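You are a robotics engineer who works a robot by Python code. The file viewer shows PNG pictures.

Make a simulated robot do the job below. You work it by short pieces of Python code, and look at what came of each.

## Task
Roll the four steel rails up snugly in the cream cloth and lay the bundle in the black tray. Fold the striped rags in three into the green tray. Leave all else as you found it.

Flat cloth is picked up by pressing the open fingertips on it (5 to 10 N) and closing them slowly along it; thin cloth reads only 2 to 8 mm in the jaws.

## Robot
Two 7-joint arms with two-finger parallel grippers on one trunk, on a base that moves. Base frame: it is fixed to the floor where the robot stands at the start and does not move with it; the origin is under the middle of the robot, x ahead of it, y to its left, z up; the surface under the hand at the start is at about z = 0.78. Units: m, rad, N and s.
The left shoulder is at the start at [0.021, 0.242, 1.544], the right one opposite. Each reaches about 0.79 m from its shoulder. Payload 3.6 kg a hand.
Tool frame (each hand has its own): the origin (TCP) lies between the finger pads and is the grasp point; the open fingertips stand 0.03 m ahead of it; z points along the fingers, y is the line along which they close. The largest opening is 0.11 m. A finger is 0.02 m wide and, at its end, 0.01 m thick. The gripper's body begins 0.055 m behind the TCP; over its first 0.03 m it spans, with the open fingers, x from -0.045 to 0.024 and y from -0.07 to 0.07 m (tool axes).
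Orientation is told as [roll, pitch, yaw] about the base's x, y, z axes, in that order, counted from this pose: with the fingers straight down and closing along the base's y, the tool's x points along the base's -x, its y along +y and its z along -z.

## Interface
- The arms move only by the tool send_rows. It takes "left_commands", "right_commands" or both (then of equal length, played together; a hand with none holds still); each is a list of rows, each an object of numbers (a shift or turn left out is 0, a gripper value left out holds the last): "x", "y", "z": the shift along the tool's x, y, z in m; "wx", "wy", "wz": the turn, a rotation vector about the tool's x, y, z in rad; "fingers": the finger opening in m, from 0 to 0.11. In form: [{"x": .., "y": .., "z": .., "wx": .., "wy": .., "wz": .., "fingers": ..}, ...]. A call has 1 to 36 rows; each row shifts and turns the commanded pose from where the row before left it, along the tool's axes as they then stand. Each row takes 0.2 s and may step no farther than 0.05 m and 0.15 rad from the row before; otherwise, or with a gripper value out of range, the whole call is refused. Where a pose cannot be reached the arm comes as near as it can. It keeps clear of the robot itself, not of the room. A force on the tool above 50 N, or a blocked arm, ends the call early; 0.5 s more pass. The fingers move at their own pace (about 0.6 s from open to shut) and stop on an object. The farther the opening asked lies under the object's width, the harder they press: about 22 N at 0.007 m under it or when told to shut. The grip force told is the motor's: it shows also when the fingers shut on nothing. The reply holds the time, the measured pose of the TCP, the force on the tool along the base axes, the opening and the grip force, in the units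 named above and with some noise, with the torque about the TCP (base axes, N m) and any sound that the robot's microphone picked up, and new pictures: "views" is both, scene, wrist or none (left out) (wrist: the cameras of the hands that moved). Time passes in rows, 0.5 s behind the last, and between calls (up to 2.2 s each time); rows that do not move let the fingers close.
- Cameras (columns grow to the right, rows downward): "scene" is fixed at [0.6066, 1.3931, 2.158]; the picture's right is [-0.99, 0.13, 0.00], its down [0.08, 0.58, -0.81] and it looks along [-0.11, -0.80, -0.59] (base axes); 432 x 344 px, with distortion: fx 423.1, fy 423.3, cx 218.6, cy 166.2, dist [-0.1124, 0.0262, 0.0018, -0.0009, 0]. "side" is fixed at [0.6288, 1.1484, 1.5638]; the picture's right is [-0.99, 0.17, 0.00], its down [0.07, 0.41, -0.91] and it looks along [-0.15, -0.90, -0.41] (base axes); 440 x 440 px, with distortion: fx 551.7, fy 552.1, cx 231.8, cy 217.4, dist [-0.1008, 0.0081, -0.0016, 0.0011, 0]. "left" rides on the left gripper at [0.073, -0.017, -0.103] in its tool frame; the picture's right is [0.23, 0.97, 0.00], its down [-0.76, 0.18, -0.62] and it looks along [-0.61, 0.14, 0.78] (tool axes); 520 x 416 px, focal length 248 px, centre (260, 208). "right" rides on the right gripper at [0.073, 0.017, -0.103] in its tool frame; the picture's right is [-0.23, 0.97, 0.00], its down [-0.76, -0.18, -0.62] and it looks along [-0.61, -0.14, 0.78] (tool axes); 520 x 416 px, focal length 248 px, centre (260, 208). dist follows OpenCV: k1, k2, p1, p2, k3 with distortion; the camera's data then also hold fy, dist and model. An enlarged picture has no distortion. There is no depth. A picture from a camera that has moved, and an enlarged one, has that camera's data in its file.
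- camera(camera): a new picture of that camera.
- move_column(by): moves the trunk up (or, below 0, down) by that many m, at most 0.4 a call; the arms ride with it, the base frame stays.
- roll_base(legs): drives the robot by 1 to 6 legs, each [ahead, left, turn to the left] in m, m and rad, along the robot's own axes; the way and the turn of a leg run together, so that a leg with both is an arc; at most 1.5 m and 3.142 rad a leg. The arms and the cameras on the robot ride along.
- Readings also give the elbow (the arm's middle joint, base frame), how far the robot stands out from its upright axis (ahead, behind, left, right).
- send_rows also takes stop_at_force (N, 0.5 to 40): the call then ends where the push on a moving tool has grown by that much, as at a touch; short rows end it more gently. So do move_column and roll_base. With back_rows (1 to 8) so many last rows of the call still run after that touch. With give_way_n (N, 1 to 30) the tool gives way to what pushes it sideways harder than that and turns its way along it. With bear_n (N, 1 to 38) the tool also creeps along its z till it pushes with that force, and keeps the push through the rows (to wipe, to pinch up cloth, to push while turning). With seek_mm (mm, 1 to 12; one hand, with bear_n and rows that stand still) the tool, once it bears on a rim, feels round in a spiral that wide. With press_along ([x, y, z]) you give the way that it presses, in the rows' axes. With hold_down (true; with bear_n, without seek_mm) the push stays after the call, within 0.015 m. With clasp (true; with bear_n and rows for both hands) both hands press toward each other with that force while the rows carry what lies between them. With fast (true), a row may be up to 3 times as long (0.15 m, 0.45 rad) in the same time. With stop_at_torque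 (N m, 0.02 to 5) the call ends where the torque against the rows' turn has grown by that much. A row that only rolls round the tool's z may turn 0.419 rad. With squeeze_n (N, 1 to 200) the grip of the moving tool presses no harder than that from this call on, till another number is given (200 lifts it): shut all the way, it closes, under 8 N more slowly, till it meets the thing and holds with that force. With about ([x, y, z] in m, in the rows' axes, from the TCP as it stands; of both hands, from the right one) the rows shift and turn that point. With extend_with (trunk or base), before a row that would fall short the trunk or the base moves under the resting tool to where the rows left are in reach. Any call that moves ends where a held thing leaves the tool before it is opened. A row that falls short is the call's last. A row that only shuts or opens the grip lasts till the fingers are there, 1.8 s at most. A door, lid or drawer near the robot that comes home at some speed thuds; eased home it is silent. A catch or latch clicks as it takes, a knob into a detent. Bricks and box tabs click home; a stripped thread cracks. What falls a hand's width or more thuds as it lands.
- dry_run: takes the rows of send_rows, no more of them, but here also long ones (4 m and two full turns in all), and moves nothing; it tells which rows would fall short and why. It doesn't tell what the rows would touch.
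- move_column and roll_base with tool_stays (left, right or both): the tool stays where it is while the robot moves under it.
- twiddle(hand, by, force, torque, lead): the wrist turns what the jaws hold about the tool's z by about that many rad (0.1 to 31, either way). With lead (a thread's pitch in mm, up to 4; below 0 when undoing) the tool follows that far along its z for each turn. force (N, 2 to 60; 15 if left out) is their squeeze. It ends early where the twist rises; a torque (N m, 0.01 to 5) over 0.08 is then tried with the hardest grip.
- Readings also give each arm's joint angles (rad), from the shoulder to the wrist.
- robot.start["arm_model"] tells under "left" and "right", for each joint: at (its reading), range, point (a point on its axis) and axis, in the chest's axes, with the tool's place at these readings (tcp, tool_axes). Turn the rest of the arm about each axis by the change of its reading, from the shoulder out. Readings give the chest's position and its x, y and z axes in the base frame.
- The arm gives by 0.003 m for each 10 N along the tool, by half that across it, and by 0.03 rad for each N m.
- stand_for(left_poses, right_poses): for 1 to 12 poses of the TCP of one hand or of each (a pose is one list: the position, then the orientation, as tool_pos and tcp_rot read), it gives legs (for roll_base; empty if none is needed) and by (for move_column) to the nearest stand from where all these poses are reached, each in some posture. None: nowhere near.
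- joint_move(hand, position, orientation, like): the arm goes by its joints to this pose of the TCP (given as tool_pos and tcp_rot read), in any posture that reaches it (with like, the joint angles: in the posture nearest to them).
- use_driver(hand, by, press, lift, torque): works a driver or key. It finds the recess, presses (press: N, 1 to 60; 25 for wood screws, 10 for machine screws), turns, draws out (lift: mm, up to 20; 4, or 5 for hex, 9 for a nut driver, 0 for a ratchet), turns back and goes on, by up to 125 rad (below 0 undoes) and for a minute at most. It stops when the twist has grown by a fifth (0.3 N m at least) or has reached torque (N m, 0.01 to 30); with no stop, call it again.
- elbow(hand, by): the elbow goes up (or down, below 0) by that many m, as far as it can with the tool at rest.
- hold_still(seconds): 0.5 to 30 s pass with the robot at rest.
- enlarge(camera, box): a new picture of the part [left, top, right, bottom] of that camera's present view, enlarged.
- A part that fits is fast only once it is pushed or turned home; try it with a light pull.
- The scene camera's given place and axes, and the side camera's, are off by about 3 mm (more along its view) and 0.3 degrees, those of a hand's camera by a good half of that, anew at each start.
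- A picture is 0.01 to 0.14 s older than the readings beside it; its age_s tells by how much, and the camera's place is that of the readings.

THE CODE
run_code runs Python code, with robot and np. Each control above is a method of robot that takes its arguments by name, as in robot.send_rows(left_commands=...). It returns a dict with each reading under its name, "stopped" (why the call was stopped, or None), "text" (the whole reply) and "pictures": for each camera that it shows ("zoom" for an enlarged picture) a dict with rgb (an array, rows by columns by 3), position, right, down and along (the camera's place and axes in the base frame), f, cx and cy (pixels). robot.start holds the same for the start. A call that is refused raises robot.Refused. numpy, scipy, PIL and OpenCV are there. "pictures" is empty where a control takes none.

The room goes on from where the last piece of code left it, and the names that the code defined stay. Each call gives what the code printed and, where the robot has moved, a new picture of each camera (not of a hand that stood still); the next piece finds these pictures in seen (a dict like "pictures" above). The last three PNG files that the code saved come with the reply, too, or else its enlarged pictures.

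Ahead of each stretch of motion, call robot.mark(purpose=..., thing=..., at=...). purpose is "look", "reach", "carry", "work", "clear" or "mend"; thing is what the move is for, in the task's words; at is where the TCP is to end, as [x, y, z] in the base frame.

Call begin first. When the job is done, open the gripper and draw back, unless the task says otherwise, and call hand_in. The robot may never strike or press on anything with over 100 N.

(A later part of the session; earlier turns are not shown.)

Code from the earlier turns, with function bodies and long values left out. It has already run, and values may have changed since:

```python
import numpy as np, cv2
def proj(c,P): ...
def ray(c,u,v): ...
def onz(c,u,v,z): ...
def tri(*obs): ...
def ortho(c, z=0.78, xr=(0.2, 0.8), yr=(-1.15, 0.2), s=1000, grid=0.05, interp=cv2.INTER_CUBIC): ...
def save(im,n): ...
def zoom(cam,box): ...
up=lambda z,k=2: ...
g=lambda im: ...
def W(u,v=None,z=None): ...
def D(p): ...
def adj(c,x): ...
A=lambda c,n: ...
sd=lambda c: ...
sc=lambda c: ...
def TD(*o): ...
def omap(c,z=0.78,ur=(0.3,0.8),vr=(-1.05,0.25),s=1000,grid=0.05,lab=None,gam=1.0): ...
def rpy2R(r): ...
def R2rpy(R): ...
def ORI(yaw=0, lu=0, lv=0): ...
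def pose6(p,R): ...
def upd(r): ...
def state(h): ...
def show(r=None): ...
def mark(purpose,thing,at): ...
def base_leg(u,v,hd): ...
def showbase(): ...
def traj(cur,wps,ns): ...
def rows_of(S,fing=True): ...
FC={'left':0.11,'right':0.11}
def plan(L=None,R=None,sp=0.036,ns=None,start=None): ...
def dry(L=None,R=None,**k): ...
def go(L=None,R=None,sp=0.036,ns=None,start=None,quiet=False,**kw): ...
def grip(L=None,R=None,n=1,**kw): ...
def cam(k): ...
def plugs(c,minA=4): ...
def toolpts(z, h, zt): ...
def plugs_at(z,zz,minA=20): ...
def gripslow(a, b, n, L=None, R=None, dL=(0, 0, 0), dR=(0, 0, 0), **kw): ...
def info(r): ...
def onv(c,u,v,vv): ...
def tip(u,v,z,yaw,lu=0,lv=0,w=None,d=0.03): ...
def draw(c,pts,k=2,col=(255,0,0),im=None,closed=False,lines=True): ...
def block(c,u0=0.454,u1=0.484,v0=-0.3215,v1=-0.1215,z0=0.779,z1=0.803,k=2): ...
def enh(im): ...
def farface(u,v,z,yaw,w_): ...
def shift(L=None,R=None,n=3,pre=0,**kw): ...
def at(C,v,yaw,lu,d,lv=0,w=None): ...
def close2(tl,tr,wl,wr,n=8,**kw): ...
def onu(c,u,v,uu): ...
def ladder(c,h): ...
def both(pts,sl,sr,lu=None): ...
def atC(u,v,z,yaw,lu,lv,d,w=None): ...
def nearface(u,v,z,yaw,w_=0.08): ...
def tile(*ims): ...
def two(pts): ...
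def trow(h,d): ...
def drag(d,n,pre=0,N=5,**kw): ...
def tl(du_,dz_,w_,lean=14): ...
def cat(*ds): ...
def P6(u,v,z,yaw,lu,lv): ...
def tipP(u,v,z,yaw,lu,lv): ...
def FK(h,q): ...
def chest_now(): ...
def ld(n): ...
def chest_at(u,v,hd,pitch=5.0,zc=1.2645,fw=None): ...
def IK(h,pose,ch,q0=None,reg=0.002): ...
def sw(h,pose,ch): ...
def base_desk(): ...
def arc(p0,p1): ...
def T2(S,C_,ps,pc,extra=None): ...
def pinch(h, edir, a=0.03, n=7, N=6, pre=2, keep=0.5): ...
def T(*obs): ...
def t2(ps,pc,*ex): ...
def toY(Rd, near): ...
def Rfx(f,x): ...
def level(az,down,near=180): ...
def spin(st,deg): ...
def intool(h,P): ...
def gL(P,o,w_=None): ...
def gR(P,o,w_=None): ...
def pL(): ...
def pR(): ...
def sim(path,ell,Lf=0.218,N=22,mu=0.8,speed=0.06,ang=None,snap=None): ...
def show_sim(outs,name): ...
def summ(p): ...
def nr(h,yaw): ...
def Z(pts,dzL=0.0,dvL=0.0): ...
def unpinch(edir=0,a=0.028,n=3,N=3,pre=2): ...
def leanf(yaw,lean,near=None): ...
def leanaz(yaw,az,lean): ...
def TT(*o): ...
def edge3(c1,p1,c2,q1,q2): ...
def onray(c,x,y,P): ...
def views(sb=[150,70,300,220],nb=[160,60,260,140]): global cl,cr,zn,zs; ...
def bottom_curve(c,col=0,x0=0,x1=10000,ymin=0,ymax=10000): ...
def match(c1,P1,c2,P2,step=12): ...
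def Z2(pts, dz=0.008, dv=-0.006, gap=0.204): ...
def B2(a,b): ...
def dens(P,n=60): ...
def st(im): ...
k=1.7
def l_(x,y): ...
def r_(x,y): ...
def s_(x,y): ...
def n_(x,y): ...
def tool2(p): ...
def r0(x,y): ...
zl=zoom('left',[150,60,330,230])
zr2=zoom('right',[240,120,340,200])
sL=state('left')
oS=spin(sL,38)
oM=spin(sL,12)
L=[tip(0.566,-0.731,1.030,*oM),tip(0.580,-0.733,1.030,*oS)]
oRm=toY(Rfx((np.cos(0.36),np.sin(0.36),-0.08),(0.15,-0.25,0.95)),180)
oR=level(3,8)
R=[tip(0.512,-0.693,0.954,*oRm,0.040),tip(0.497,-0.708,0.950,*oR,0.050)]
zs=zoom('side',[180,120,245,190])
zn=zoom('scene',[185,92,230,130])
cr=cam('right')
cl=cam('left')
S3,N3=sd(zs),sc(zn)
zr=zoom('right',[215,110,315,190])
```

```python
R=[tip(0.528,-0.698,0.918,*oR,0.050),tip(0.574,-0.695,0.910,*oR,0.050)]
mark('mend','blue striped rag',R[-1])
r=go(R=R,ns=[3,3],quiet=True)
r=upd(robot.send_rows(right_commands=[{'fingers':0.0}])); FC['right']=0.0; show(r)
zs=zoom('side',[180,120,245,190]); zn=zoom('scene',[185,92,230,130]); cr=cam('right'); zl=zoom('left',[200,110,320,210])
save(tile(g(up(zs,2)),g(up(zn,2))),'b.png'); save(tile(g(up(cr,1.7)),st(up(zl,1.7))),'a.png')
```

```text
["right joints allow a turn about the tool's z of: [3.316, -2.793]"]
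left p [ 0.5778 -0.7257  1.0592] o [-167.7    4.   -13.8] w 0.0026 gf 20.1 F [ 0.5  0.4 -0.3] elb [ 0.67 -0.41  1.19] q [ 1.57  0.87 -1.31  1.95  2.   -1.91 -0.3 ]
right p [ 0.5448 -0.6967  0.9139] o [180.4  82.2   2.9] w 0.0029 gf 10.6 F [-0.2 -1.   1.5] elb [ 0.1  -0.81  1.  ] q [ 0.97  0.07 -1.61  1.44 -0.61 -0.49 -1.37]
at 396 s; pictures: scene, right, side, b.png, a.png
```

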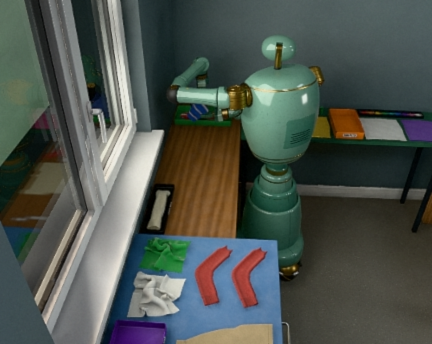

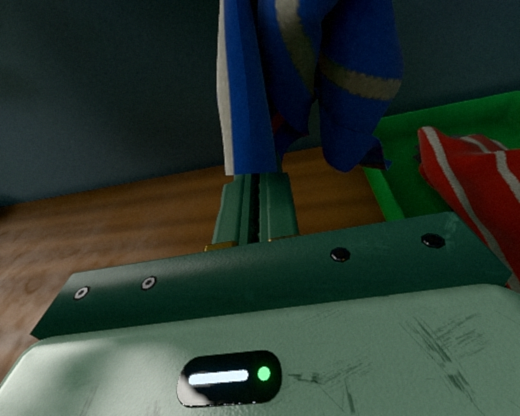

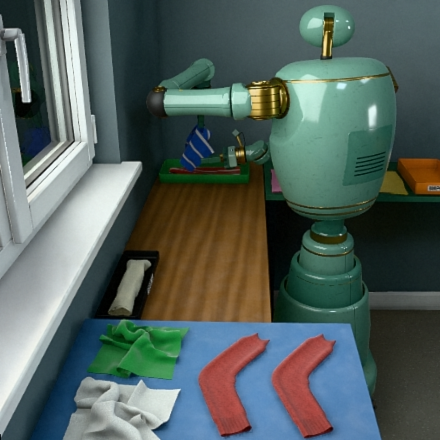

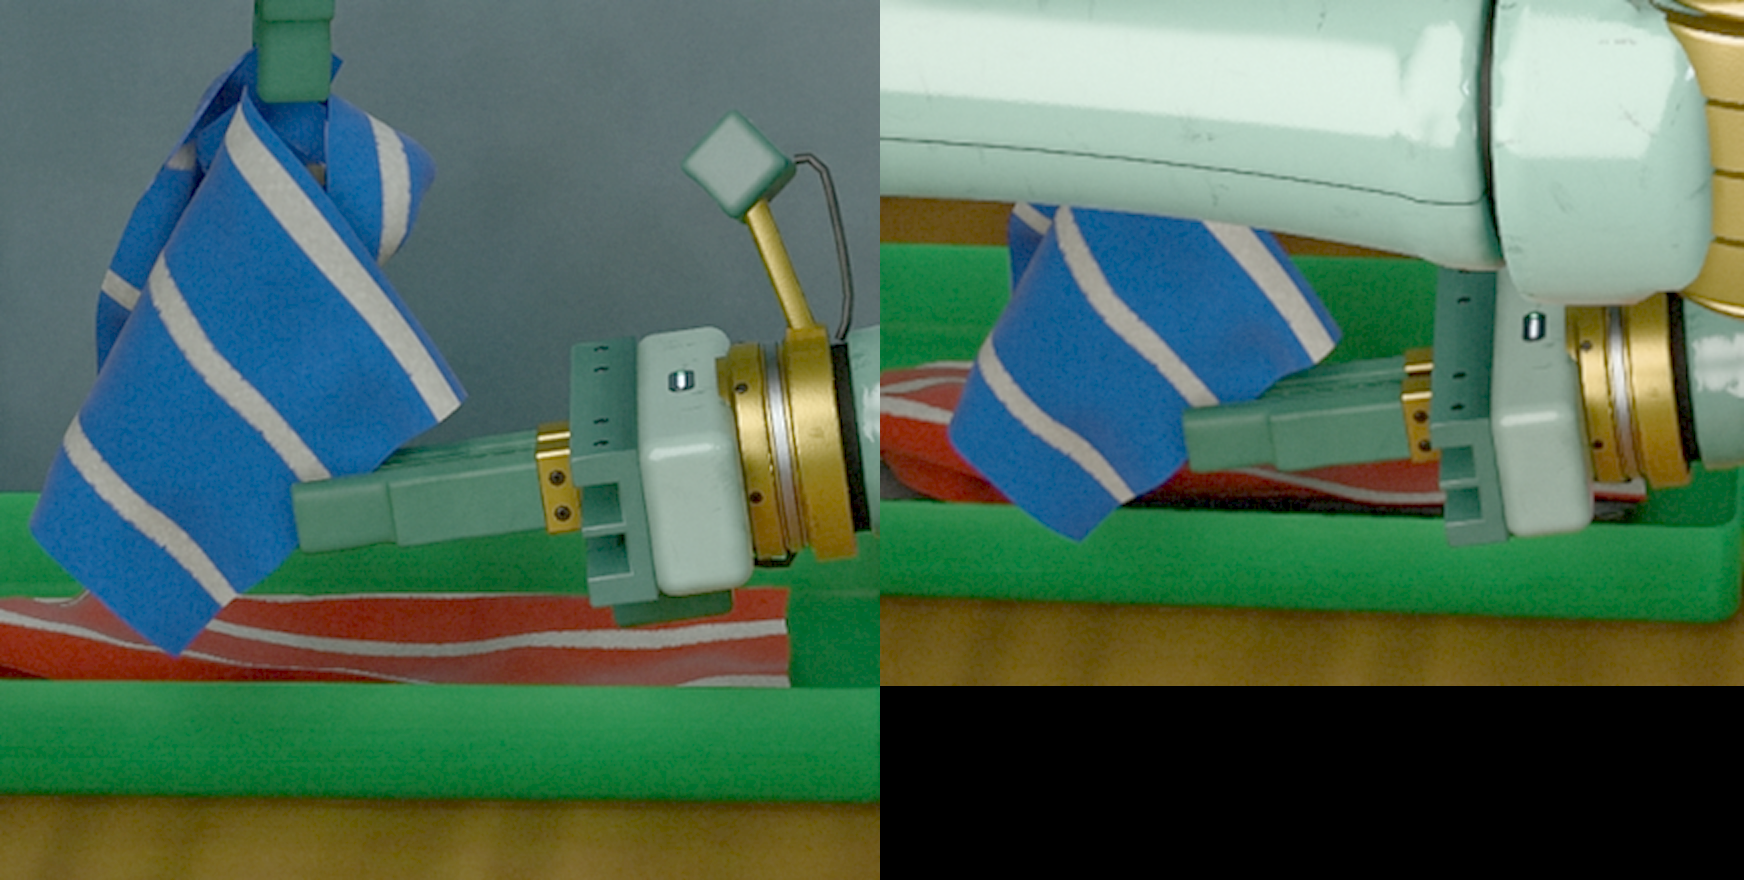

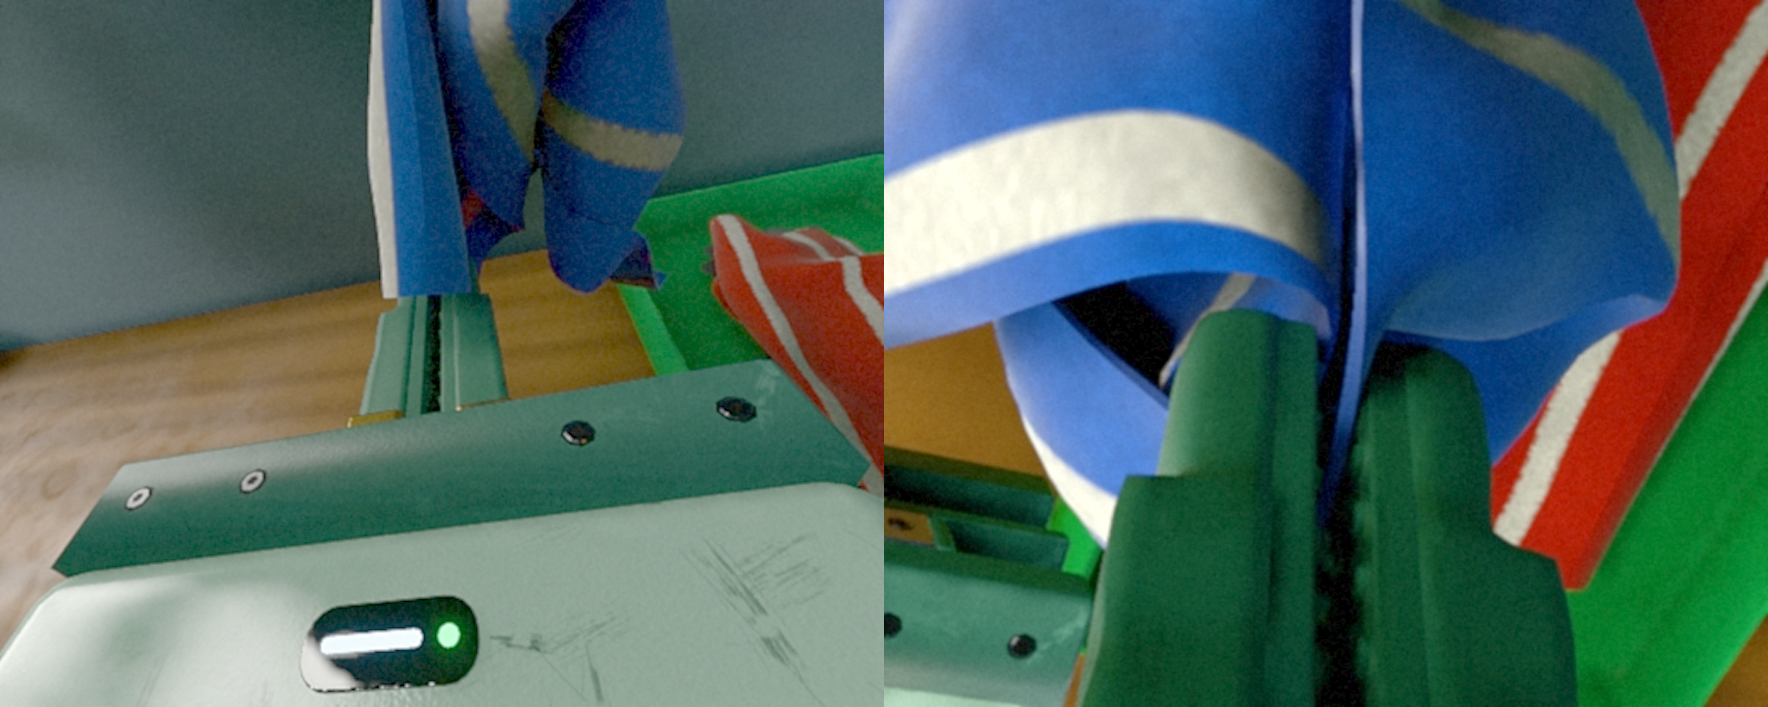

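```python
d=np.array([0.19,-0.28,0.94]); d/=np.linalg.norm(d)
mark('mend','blue striped rag',state('left')[:3]+0.028*d)
rows=[dict(trow('left',d*0.007),fingers=0.0) for _ in range(4)]
r=upd(robot.send_rows(left_commands=rows,squeeze_n=7,stop_at_force=12)); print(r['stopped']); show(r)
zs=zoom('side',[170,110,245,195]); zn=zoom('scene',[180,92,230,135]); cr=cam('right'); zl=zoom('left',[200,110,320,210])
save(tile(g(up(zs,2)),g(up(zn,2))),'b.png'); save(tile(g(up(cr,1.7)),st(up(zl,1.7))),'a.png')
```

```text
None
left p [ 0.583  -0.7338  1.0836] o [-167.7    3.9  -13.6] w 0.0029 gf 7.1 F [-0.8  1.3 -4.3] elb [ 0.66 -0.42  1.21] q [ 1.63  0.85 -1.31  1.89  2.07 -1.96 -0.3 ]
right p [ 0.545  -0.6972  0.9151] o [180.3  82.4   2.7] w 0.0029 gf 10.7 F [ 0.5 -2.   5.7] elb [ 0.1  -0.81  1.  ] q [ 0.97  0.07 -1.6   1.44 -0.61 -0.49 -1.37]
at 399 s; pictures: scene, left, side, b.png, a.png
```

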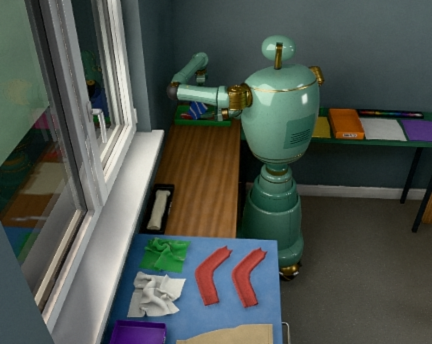

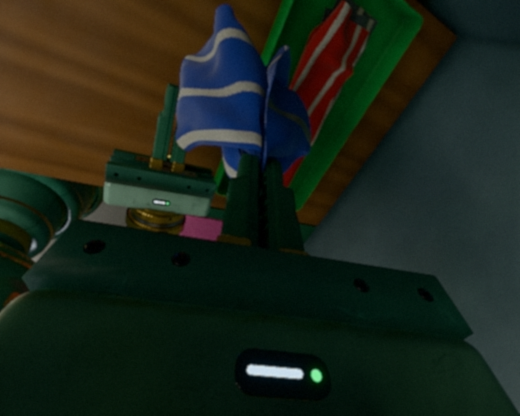

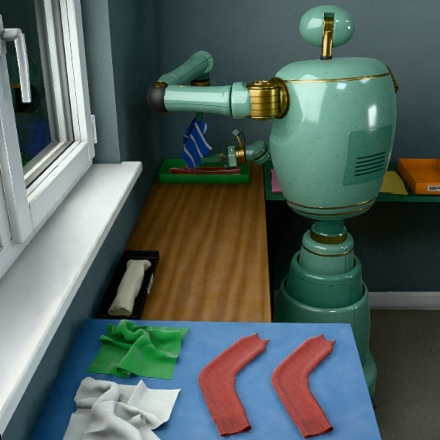

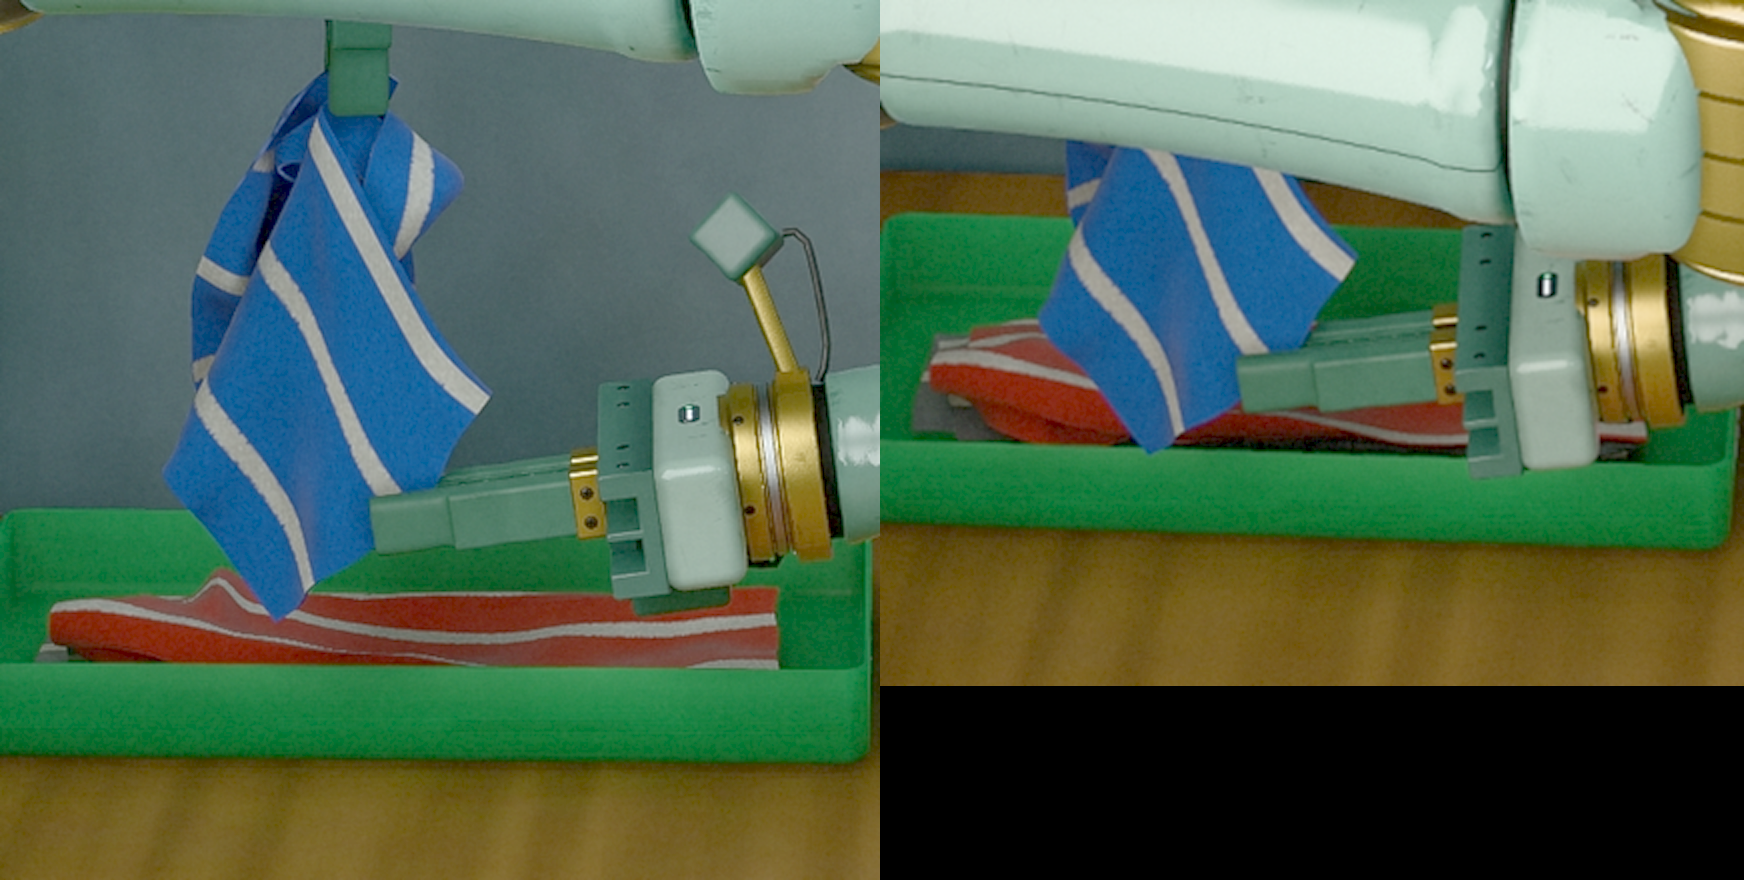

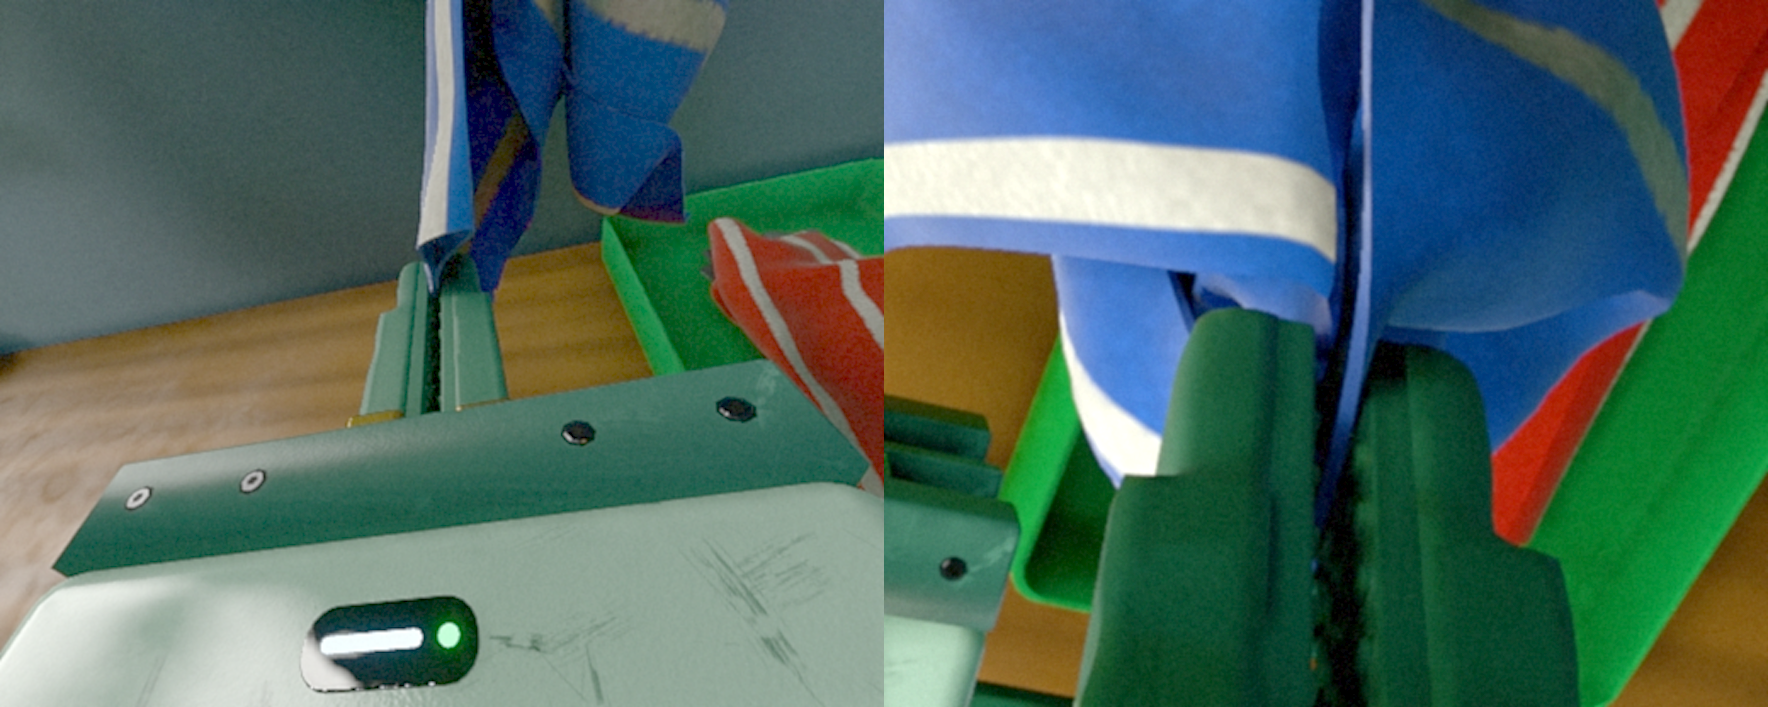

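```python
rows=[dict(trow('left',d*0.003),fingers=0.0) for _ in range(3)]
r=upd(robot.send_rows(left_commands=rows,squeeze_n=2.5,stop_at_force=6)); print(r['stopped']); show(r)
zs=zoom('side',[170,105,245,195]); zn=zoom('scene',[180,92,230,135]); cr=cam('right'); zl=zoom('left',[200,110,320,210])
save(tile(g(up(zs,2)),g(up(zn,2))),'b.png'); save(tile(g(up(cr,1.7)),st(up(zl,1.7))),'a.png')
```

```text
None
left p [ 0.5842 -0.7366  1.0937] o [-167.7    4.3  -13.6] w 0.0026 gf 1.5 F [-0.2  0.1  0. ] elb [ 0.66 -0.43  1.21] q [ 1.66  0.84 -1.31  1.87  2.1  -1.98 -0.3 ]
right p [ 0.5448 -0.6967  0.9138] o [180.4  82.1   2.8] w 0.0029 gf 10.7 F [-0.3 -0.8  1.6] elb [ 0.1  -0.81  1.  ] q [ 0.97  0.07 -1.61  1.44 -0.61 -0.49 -1.37]
at 401 s; pictures: scene, left, side, b.png, a.png
```

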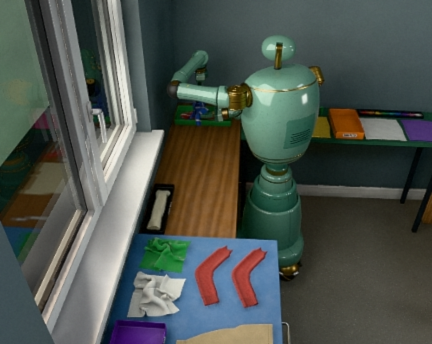

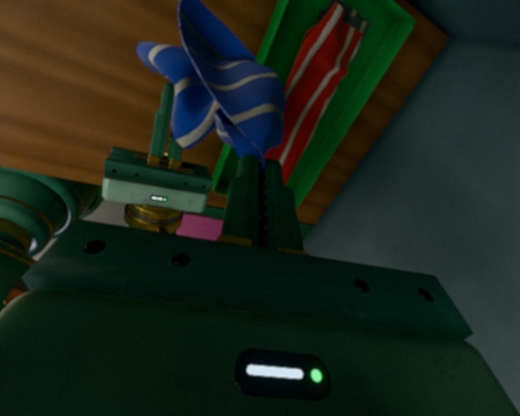

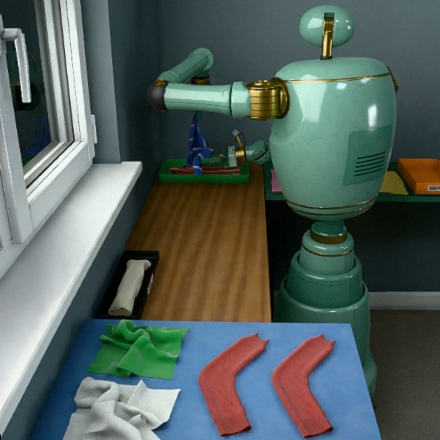

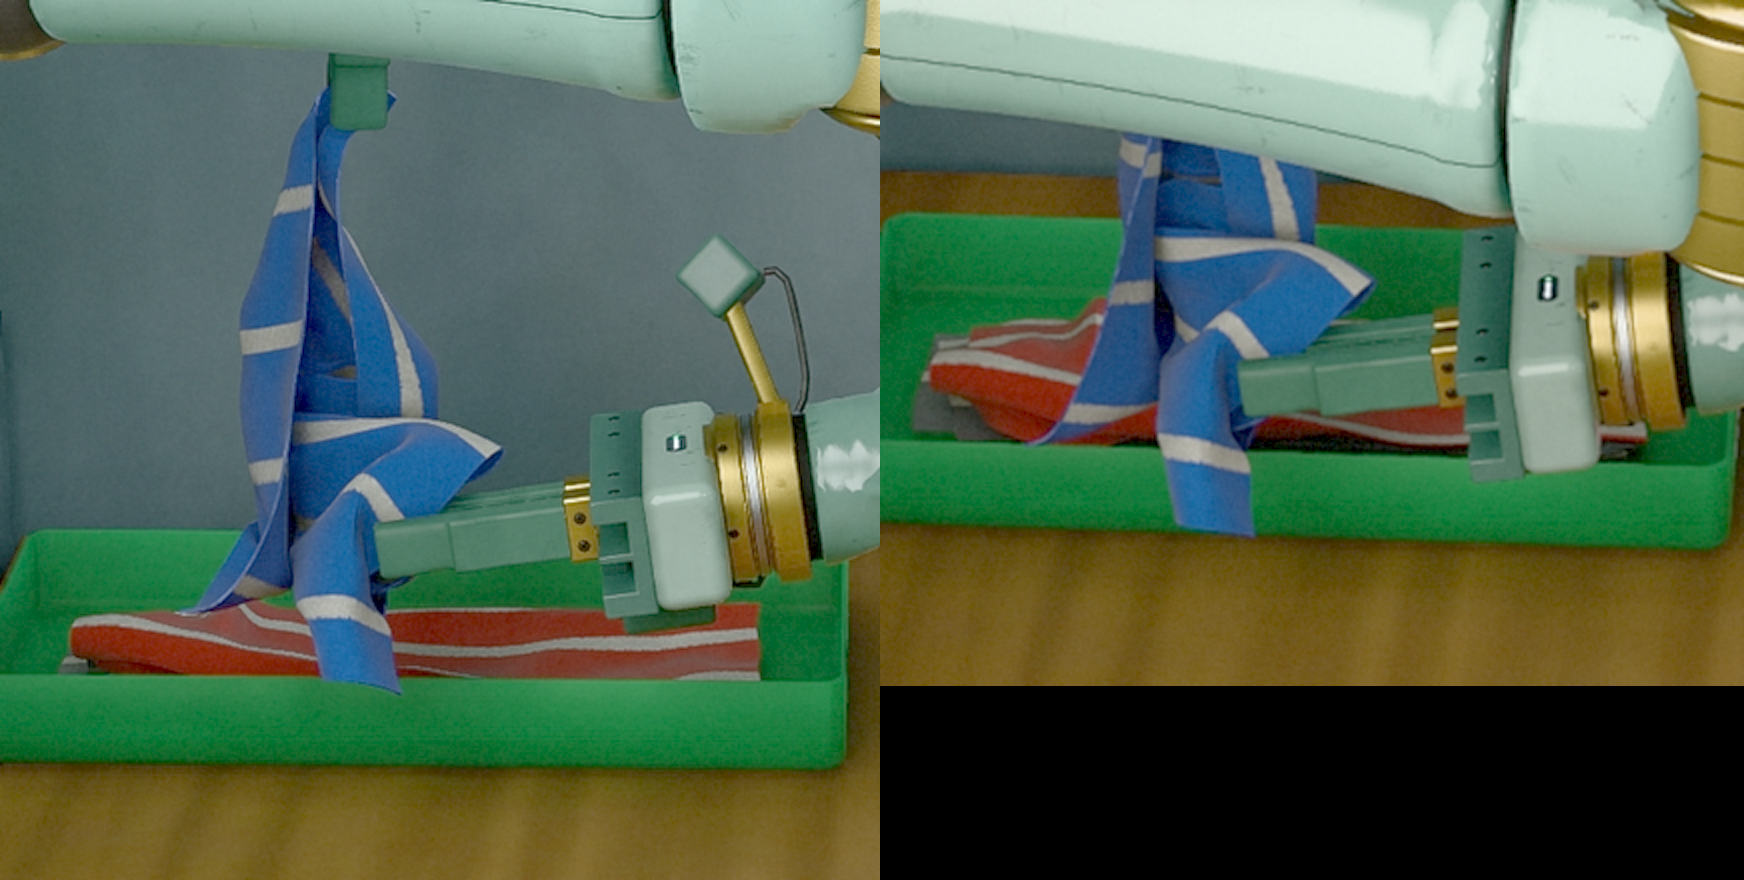

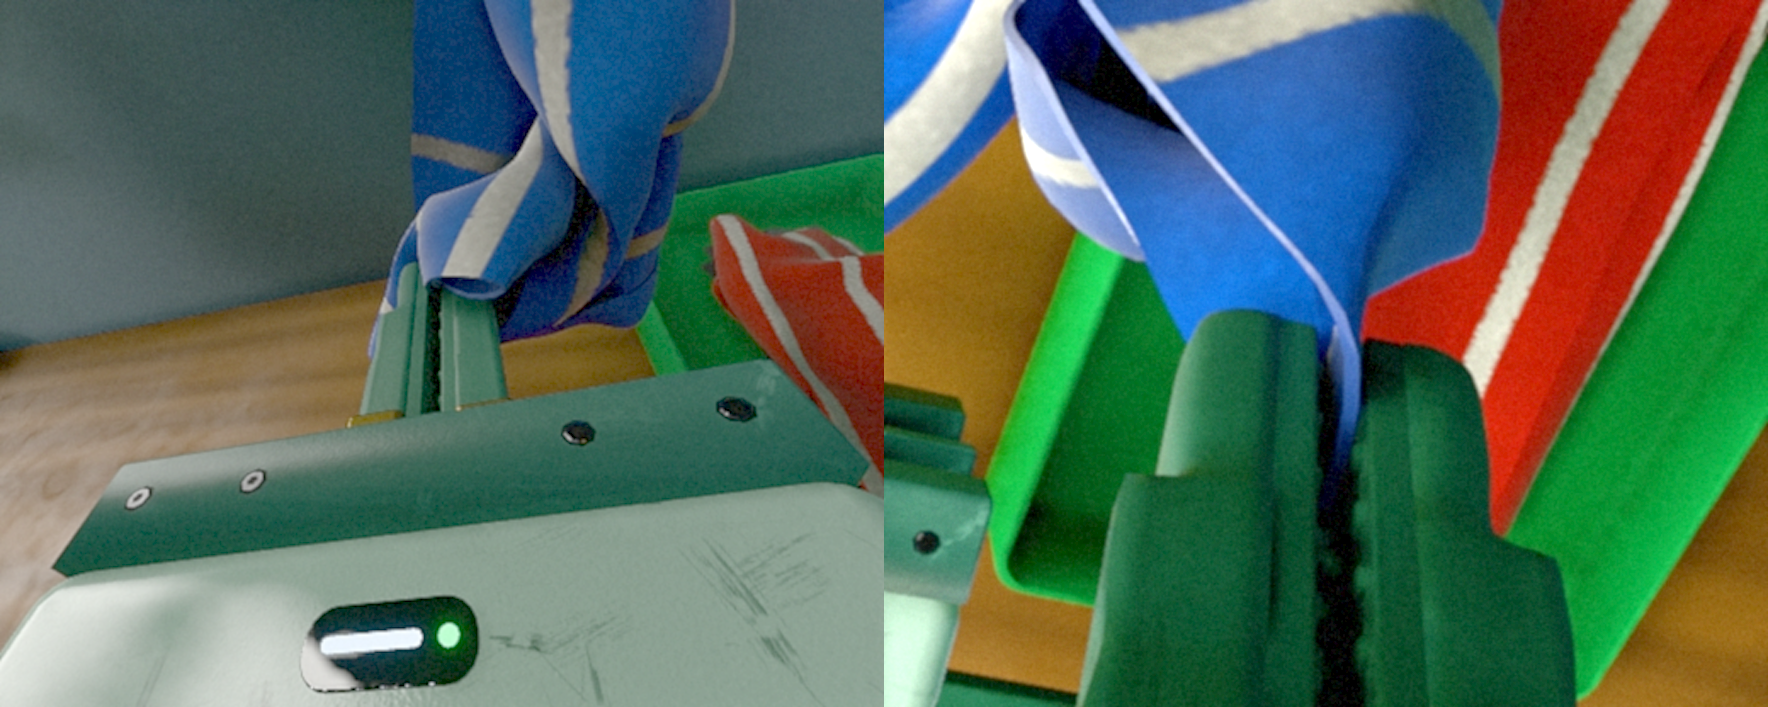

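```python
r=upd(robot.send_rows(left_commands=[{'fingers':0.0}],squeeze_n=200)); show(r)
sL=state('left'); oS=tuple(sL[3:6])
L=[tip(0.584,-0.738,1.150,-168,8,-16),tip(0.582,-0.738,1.170,-168,9,-17),tip(0.578,-0.738,1.205,-168,10,-18)]
R=[tip(0.574,-0.695,0.910,*oR,0.0),tip(0.562,-0.696,0.912,*oR,0.030),tip(0.455,-0.715,0.940,*oR,0.030)]
dry(L=L,R=R,ns=[3,2,4])
mark('carry','blue striped rag',L[-1])
r=go(L=L,R=R,ns=[3,2,4])
zs=zoom('side',[160,75,250,195]); zn=zoom('scene',[170,65,235,135]); cr=cam('right'); cl=cam('left')
save(tile(g(up(zs,2)),g(up(zn,2))),'b.png'); save(tile(g(up(cr,1.7)),g(up(cl,1.7))),'a.png')
```

```text
left p [ 0.5848 -0.7369  1.0939] o [-167.7    4.2  -13.5] w 0.002 gf 22.3 F [-0.1 -0.3  0.2] elb [ 0.66 -0.43  1.21] q [ 1.66  0.84 -1.31  1.87  2.1  -1.98 -0.3 ]
right p [ 0.5448 -0.6967  0.9139] o [180.4  82.2   2.9] w 0.0029 gf 11.0 F [-0.2 -0.9  1.6] elb [ 0.1  -0.81  1.  ] q [ 0.97  0.07 -1.61  1.44 -0.61 -0.49 -1.37]
9 rows: every row is in reach
["left joints allow a turn about the tool's z of: [3.316, -3.84]", "right joints allow a turn about the tool's z of: [4.538, -2.793]"]
left p [ 0.5727 -0.7286  1.2329] o [-168.     9.9  -18. ] w 0.002 gf 22.2 F [ 0.4 -0.4 -0.2] elb [ 0.65 -0.43  1.29] q [ 2.01  0.79 -1.33  1.82  2.38 -2.18 -0.18]
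right p [ 0.4249 -0.7157  0.9449] o [180.3  81.8   2.8] w 0.0299 gf 0.0 F [-0.1 -0.8  1.5] elb [-0.01 -0.87  1.02] q [ 0.99  0.45 -1.66  1.97 -0.46 -0.65 -1.45]
at 405 s; pictures: scene, right, left, side, b.png, a.png
```

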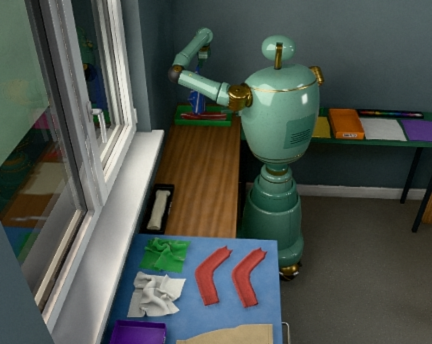

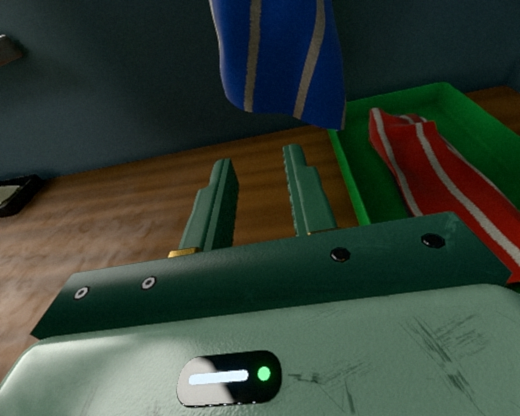

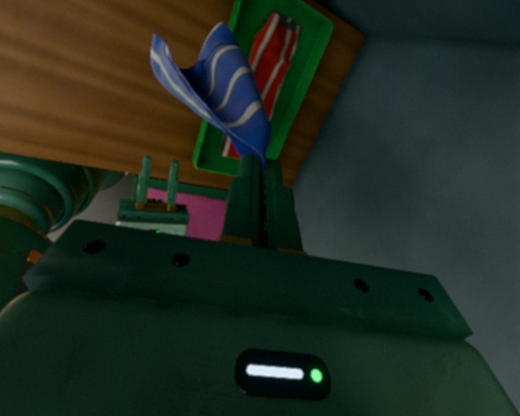

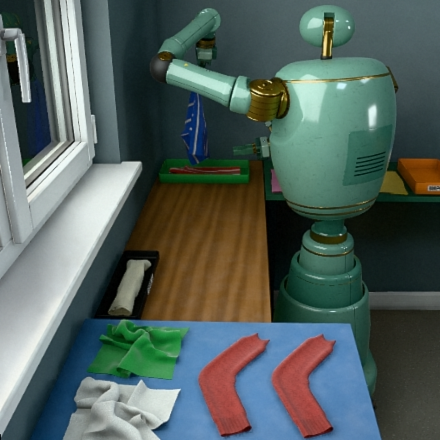

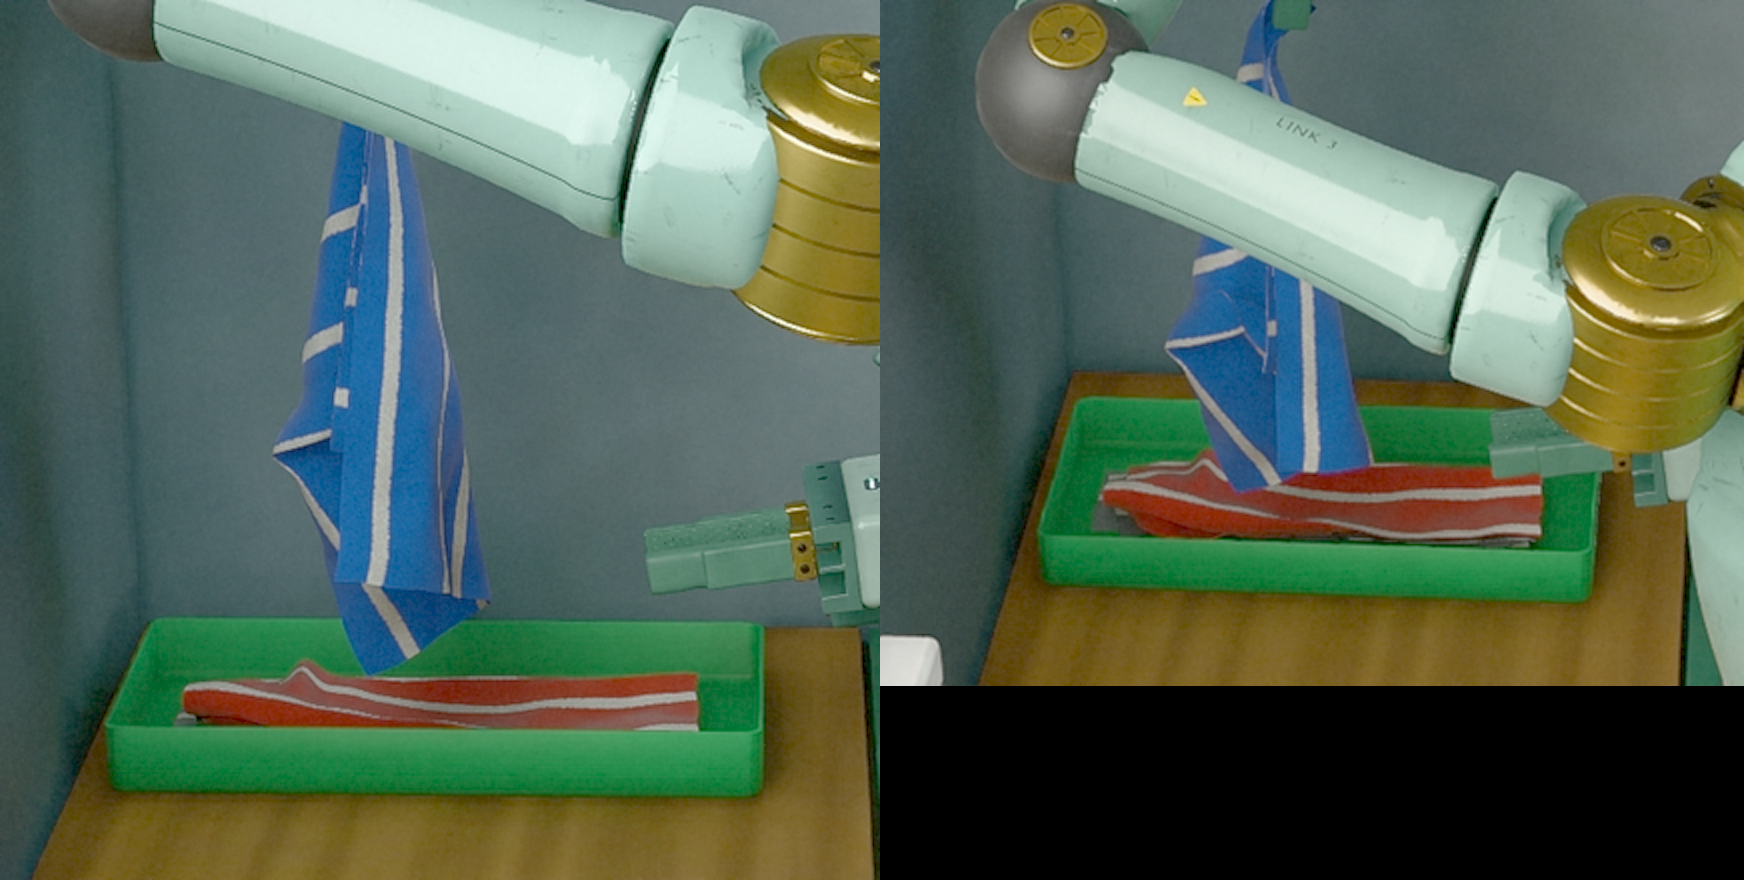

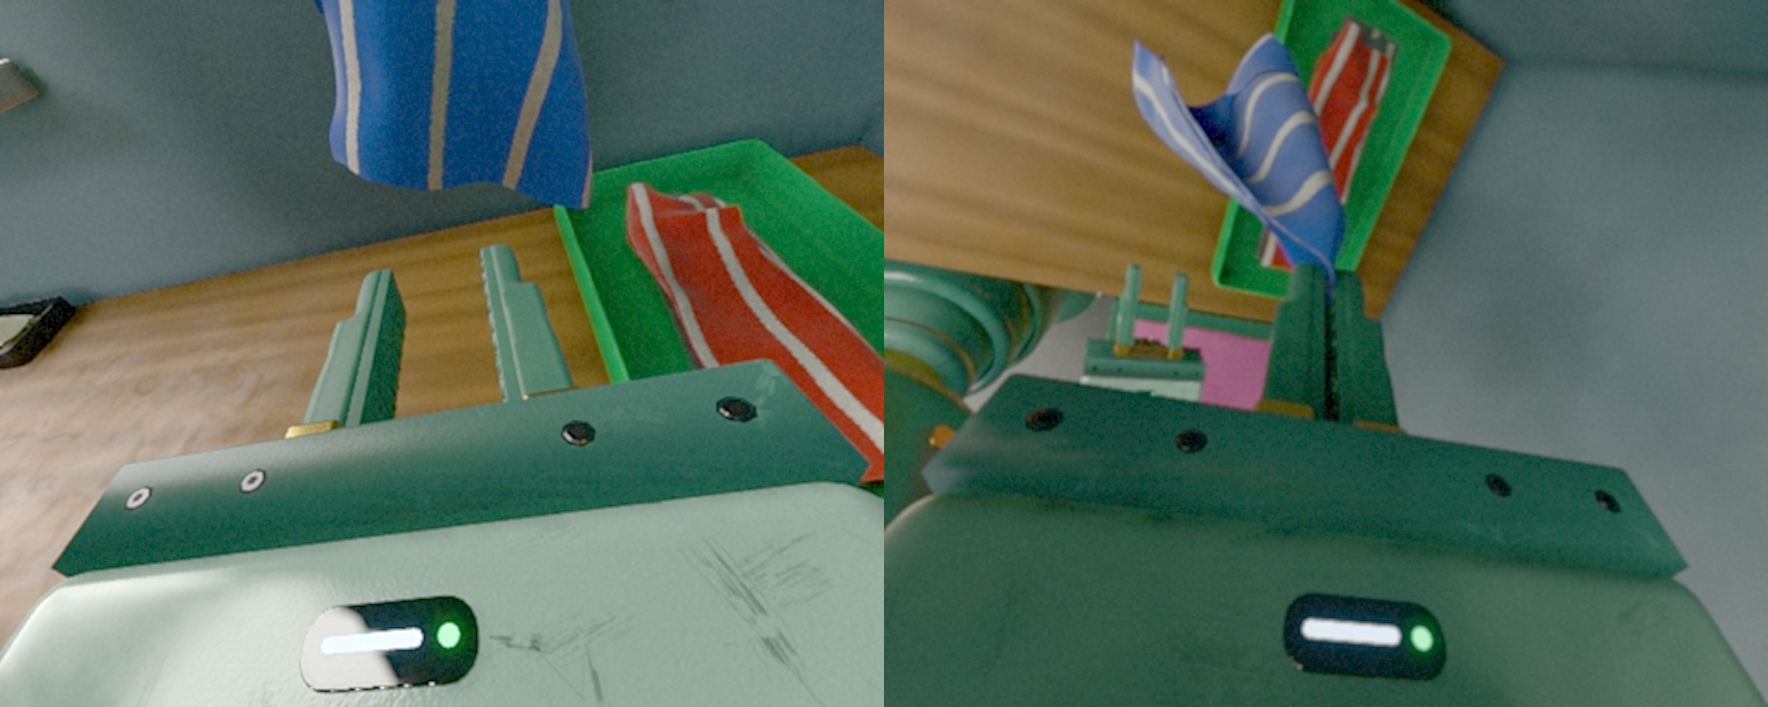

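```python
zs=zoom('side',[175,120,220,172]); zn=zoom('scene',[184,90,214,120]); zl=zoom('left',[135,10,255,130]); zr=zoom('right',[175,0,355,140])
S3,N3=sd(zs),sc(zn)
save(tile(g(up(zs,2)),g(up(zn,2))),'b.png'); save(tile(st(up(zr,1.7)),st(up(zl,1.7))),'a.png')
```

```text
at 408 s; pictures: b.png, a.png
```

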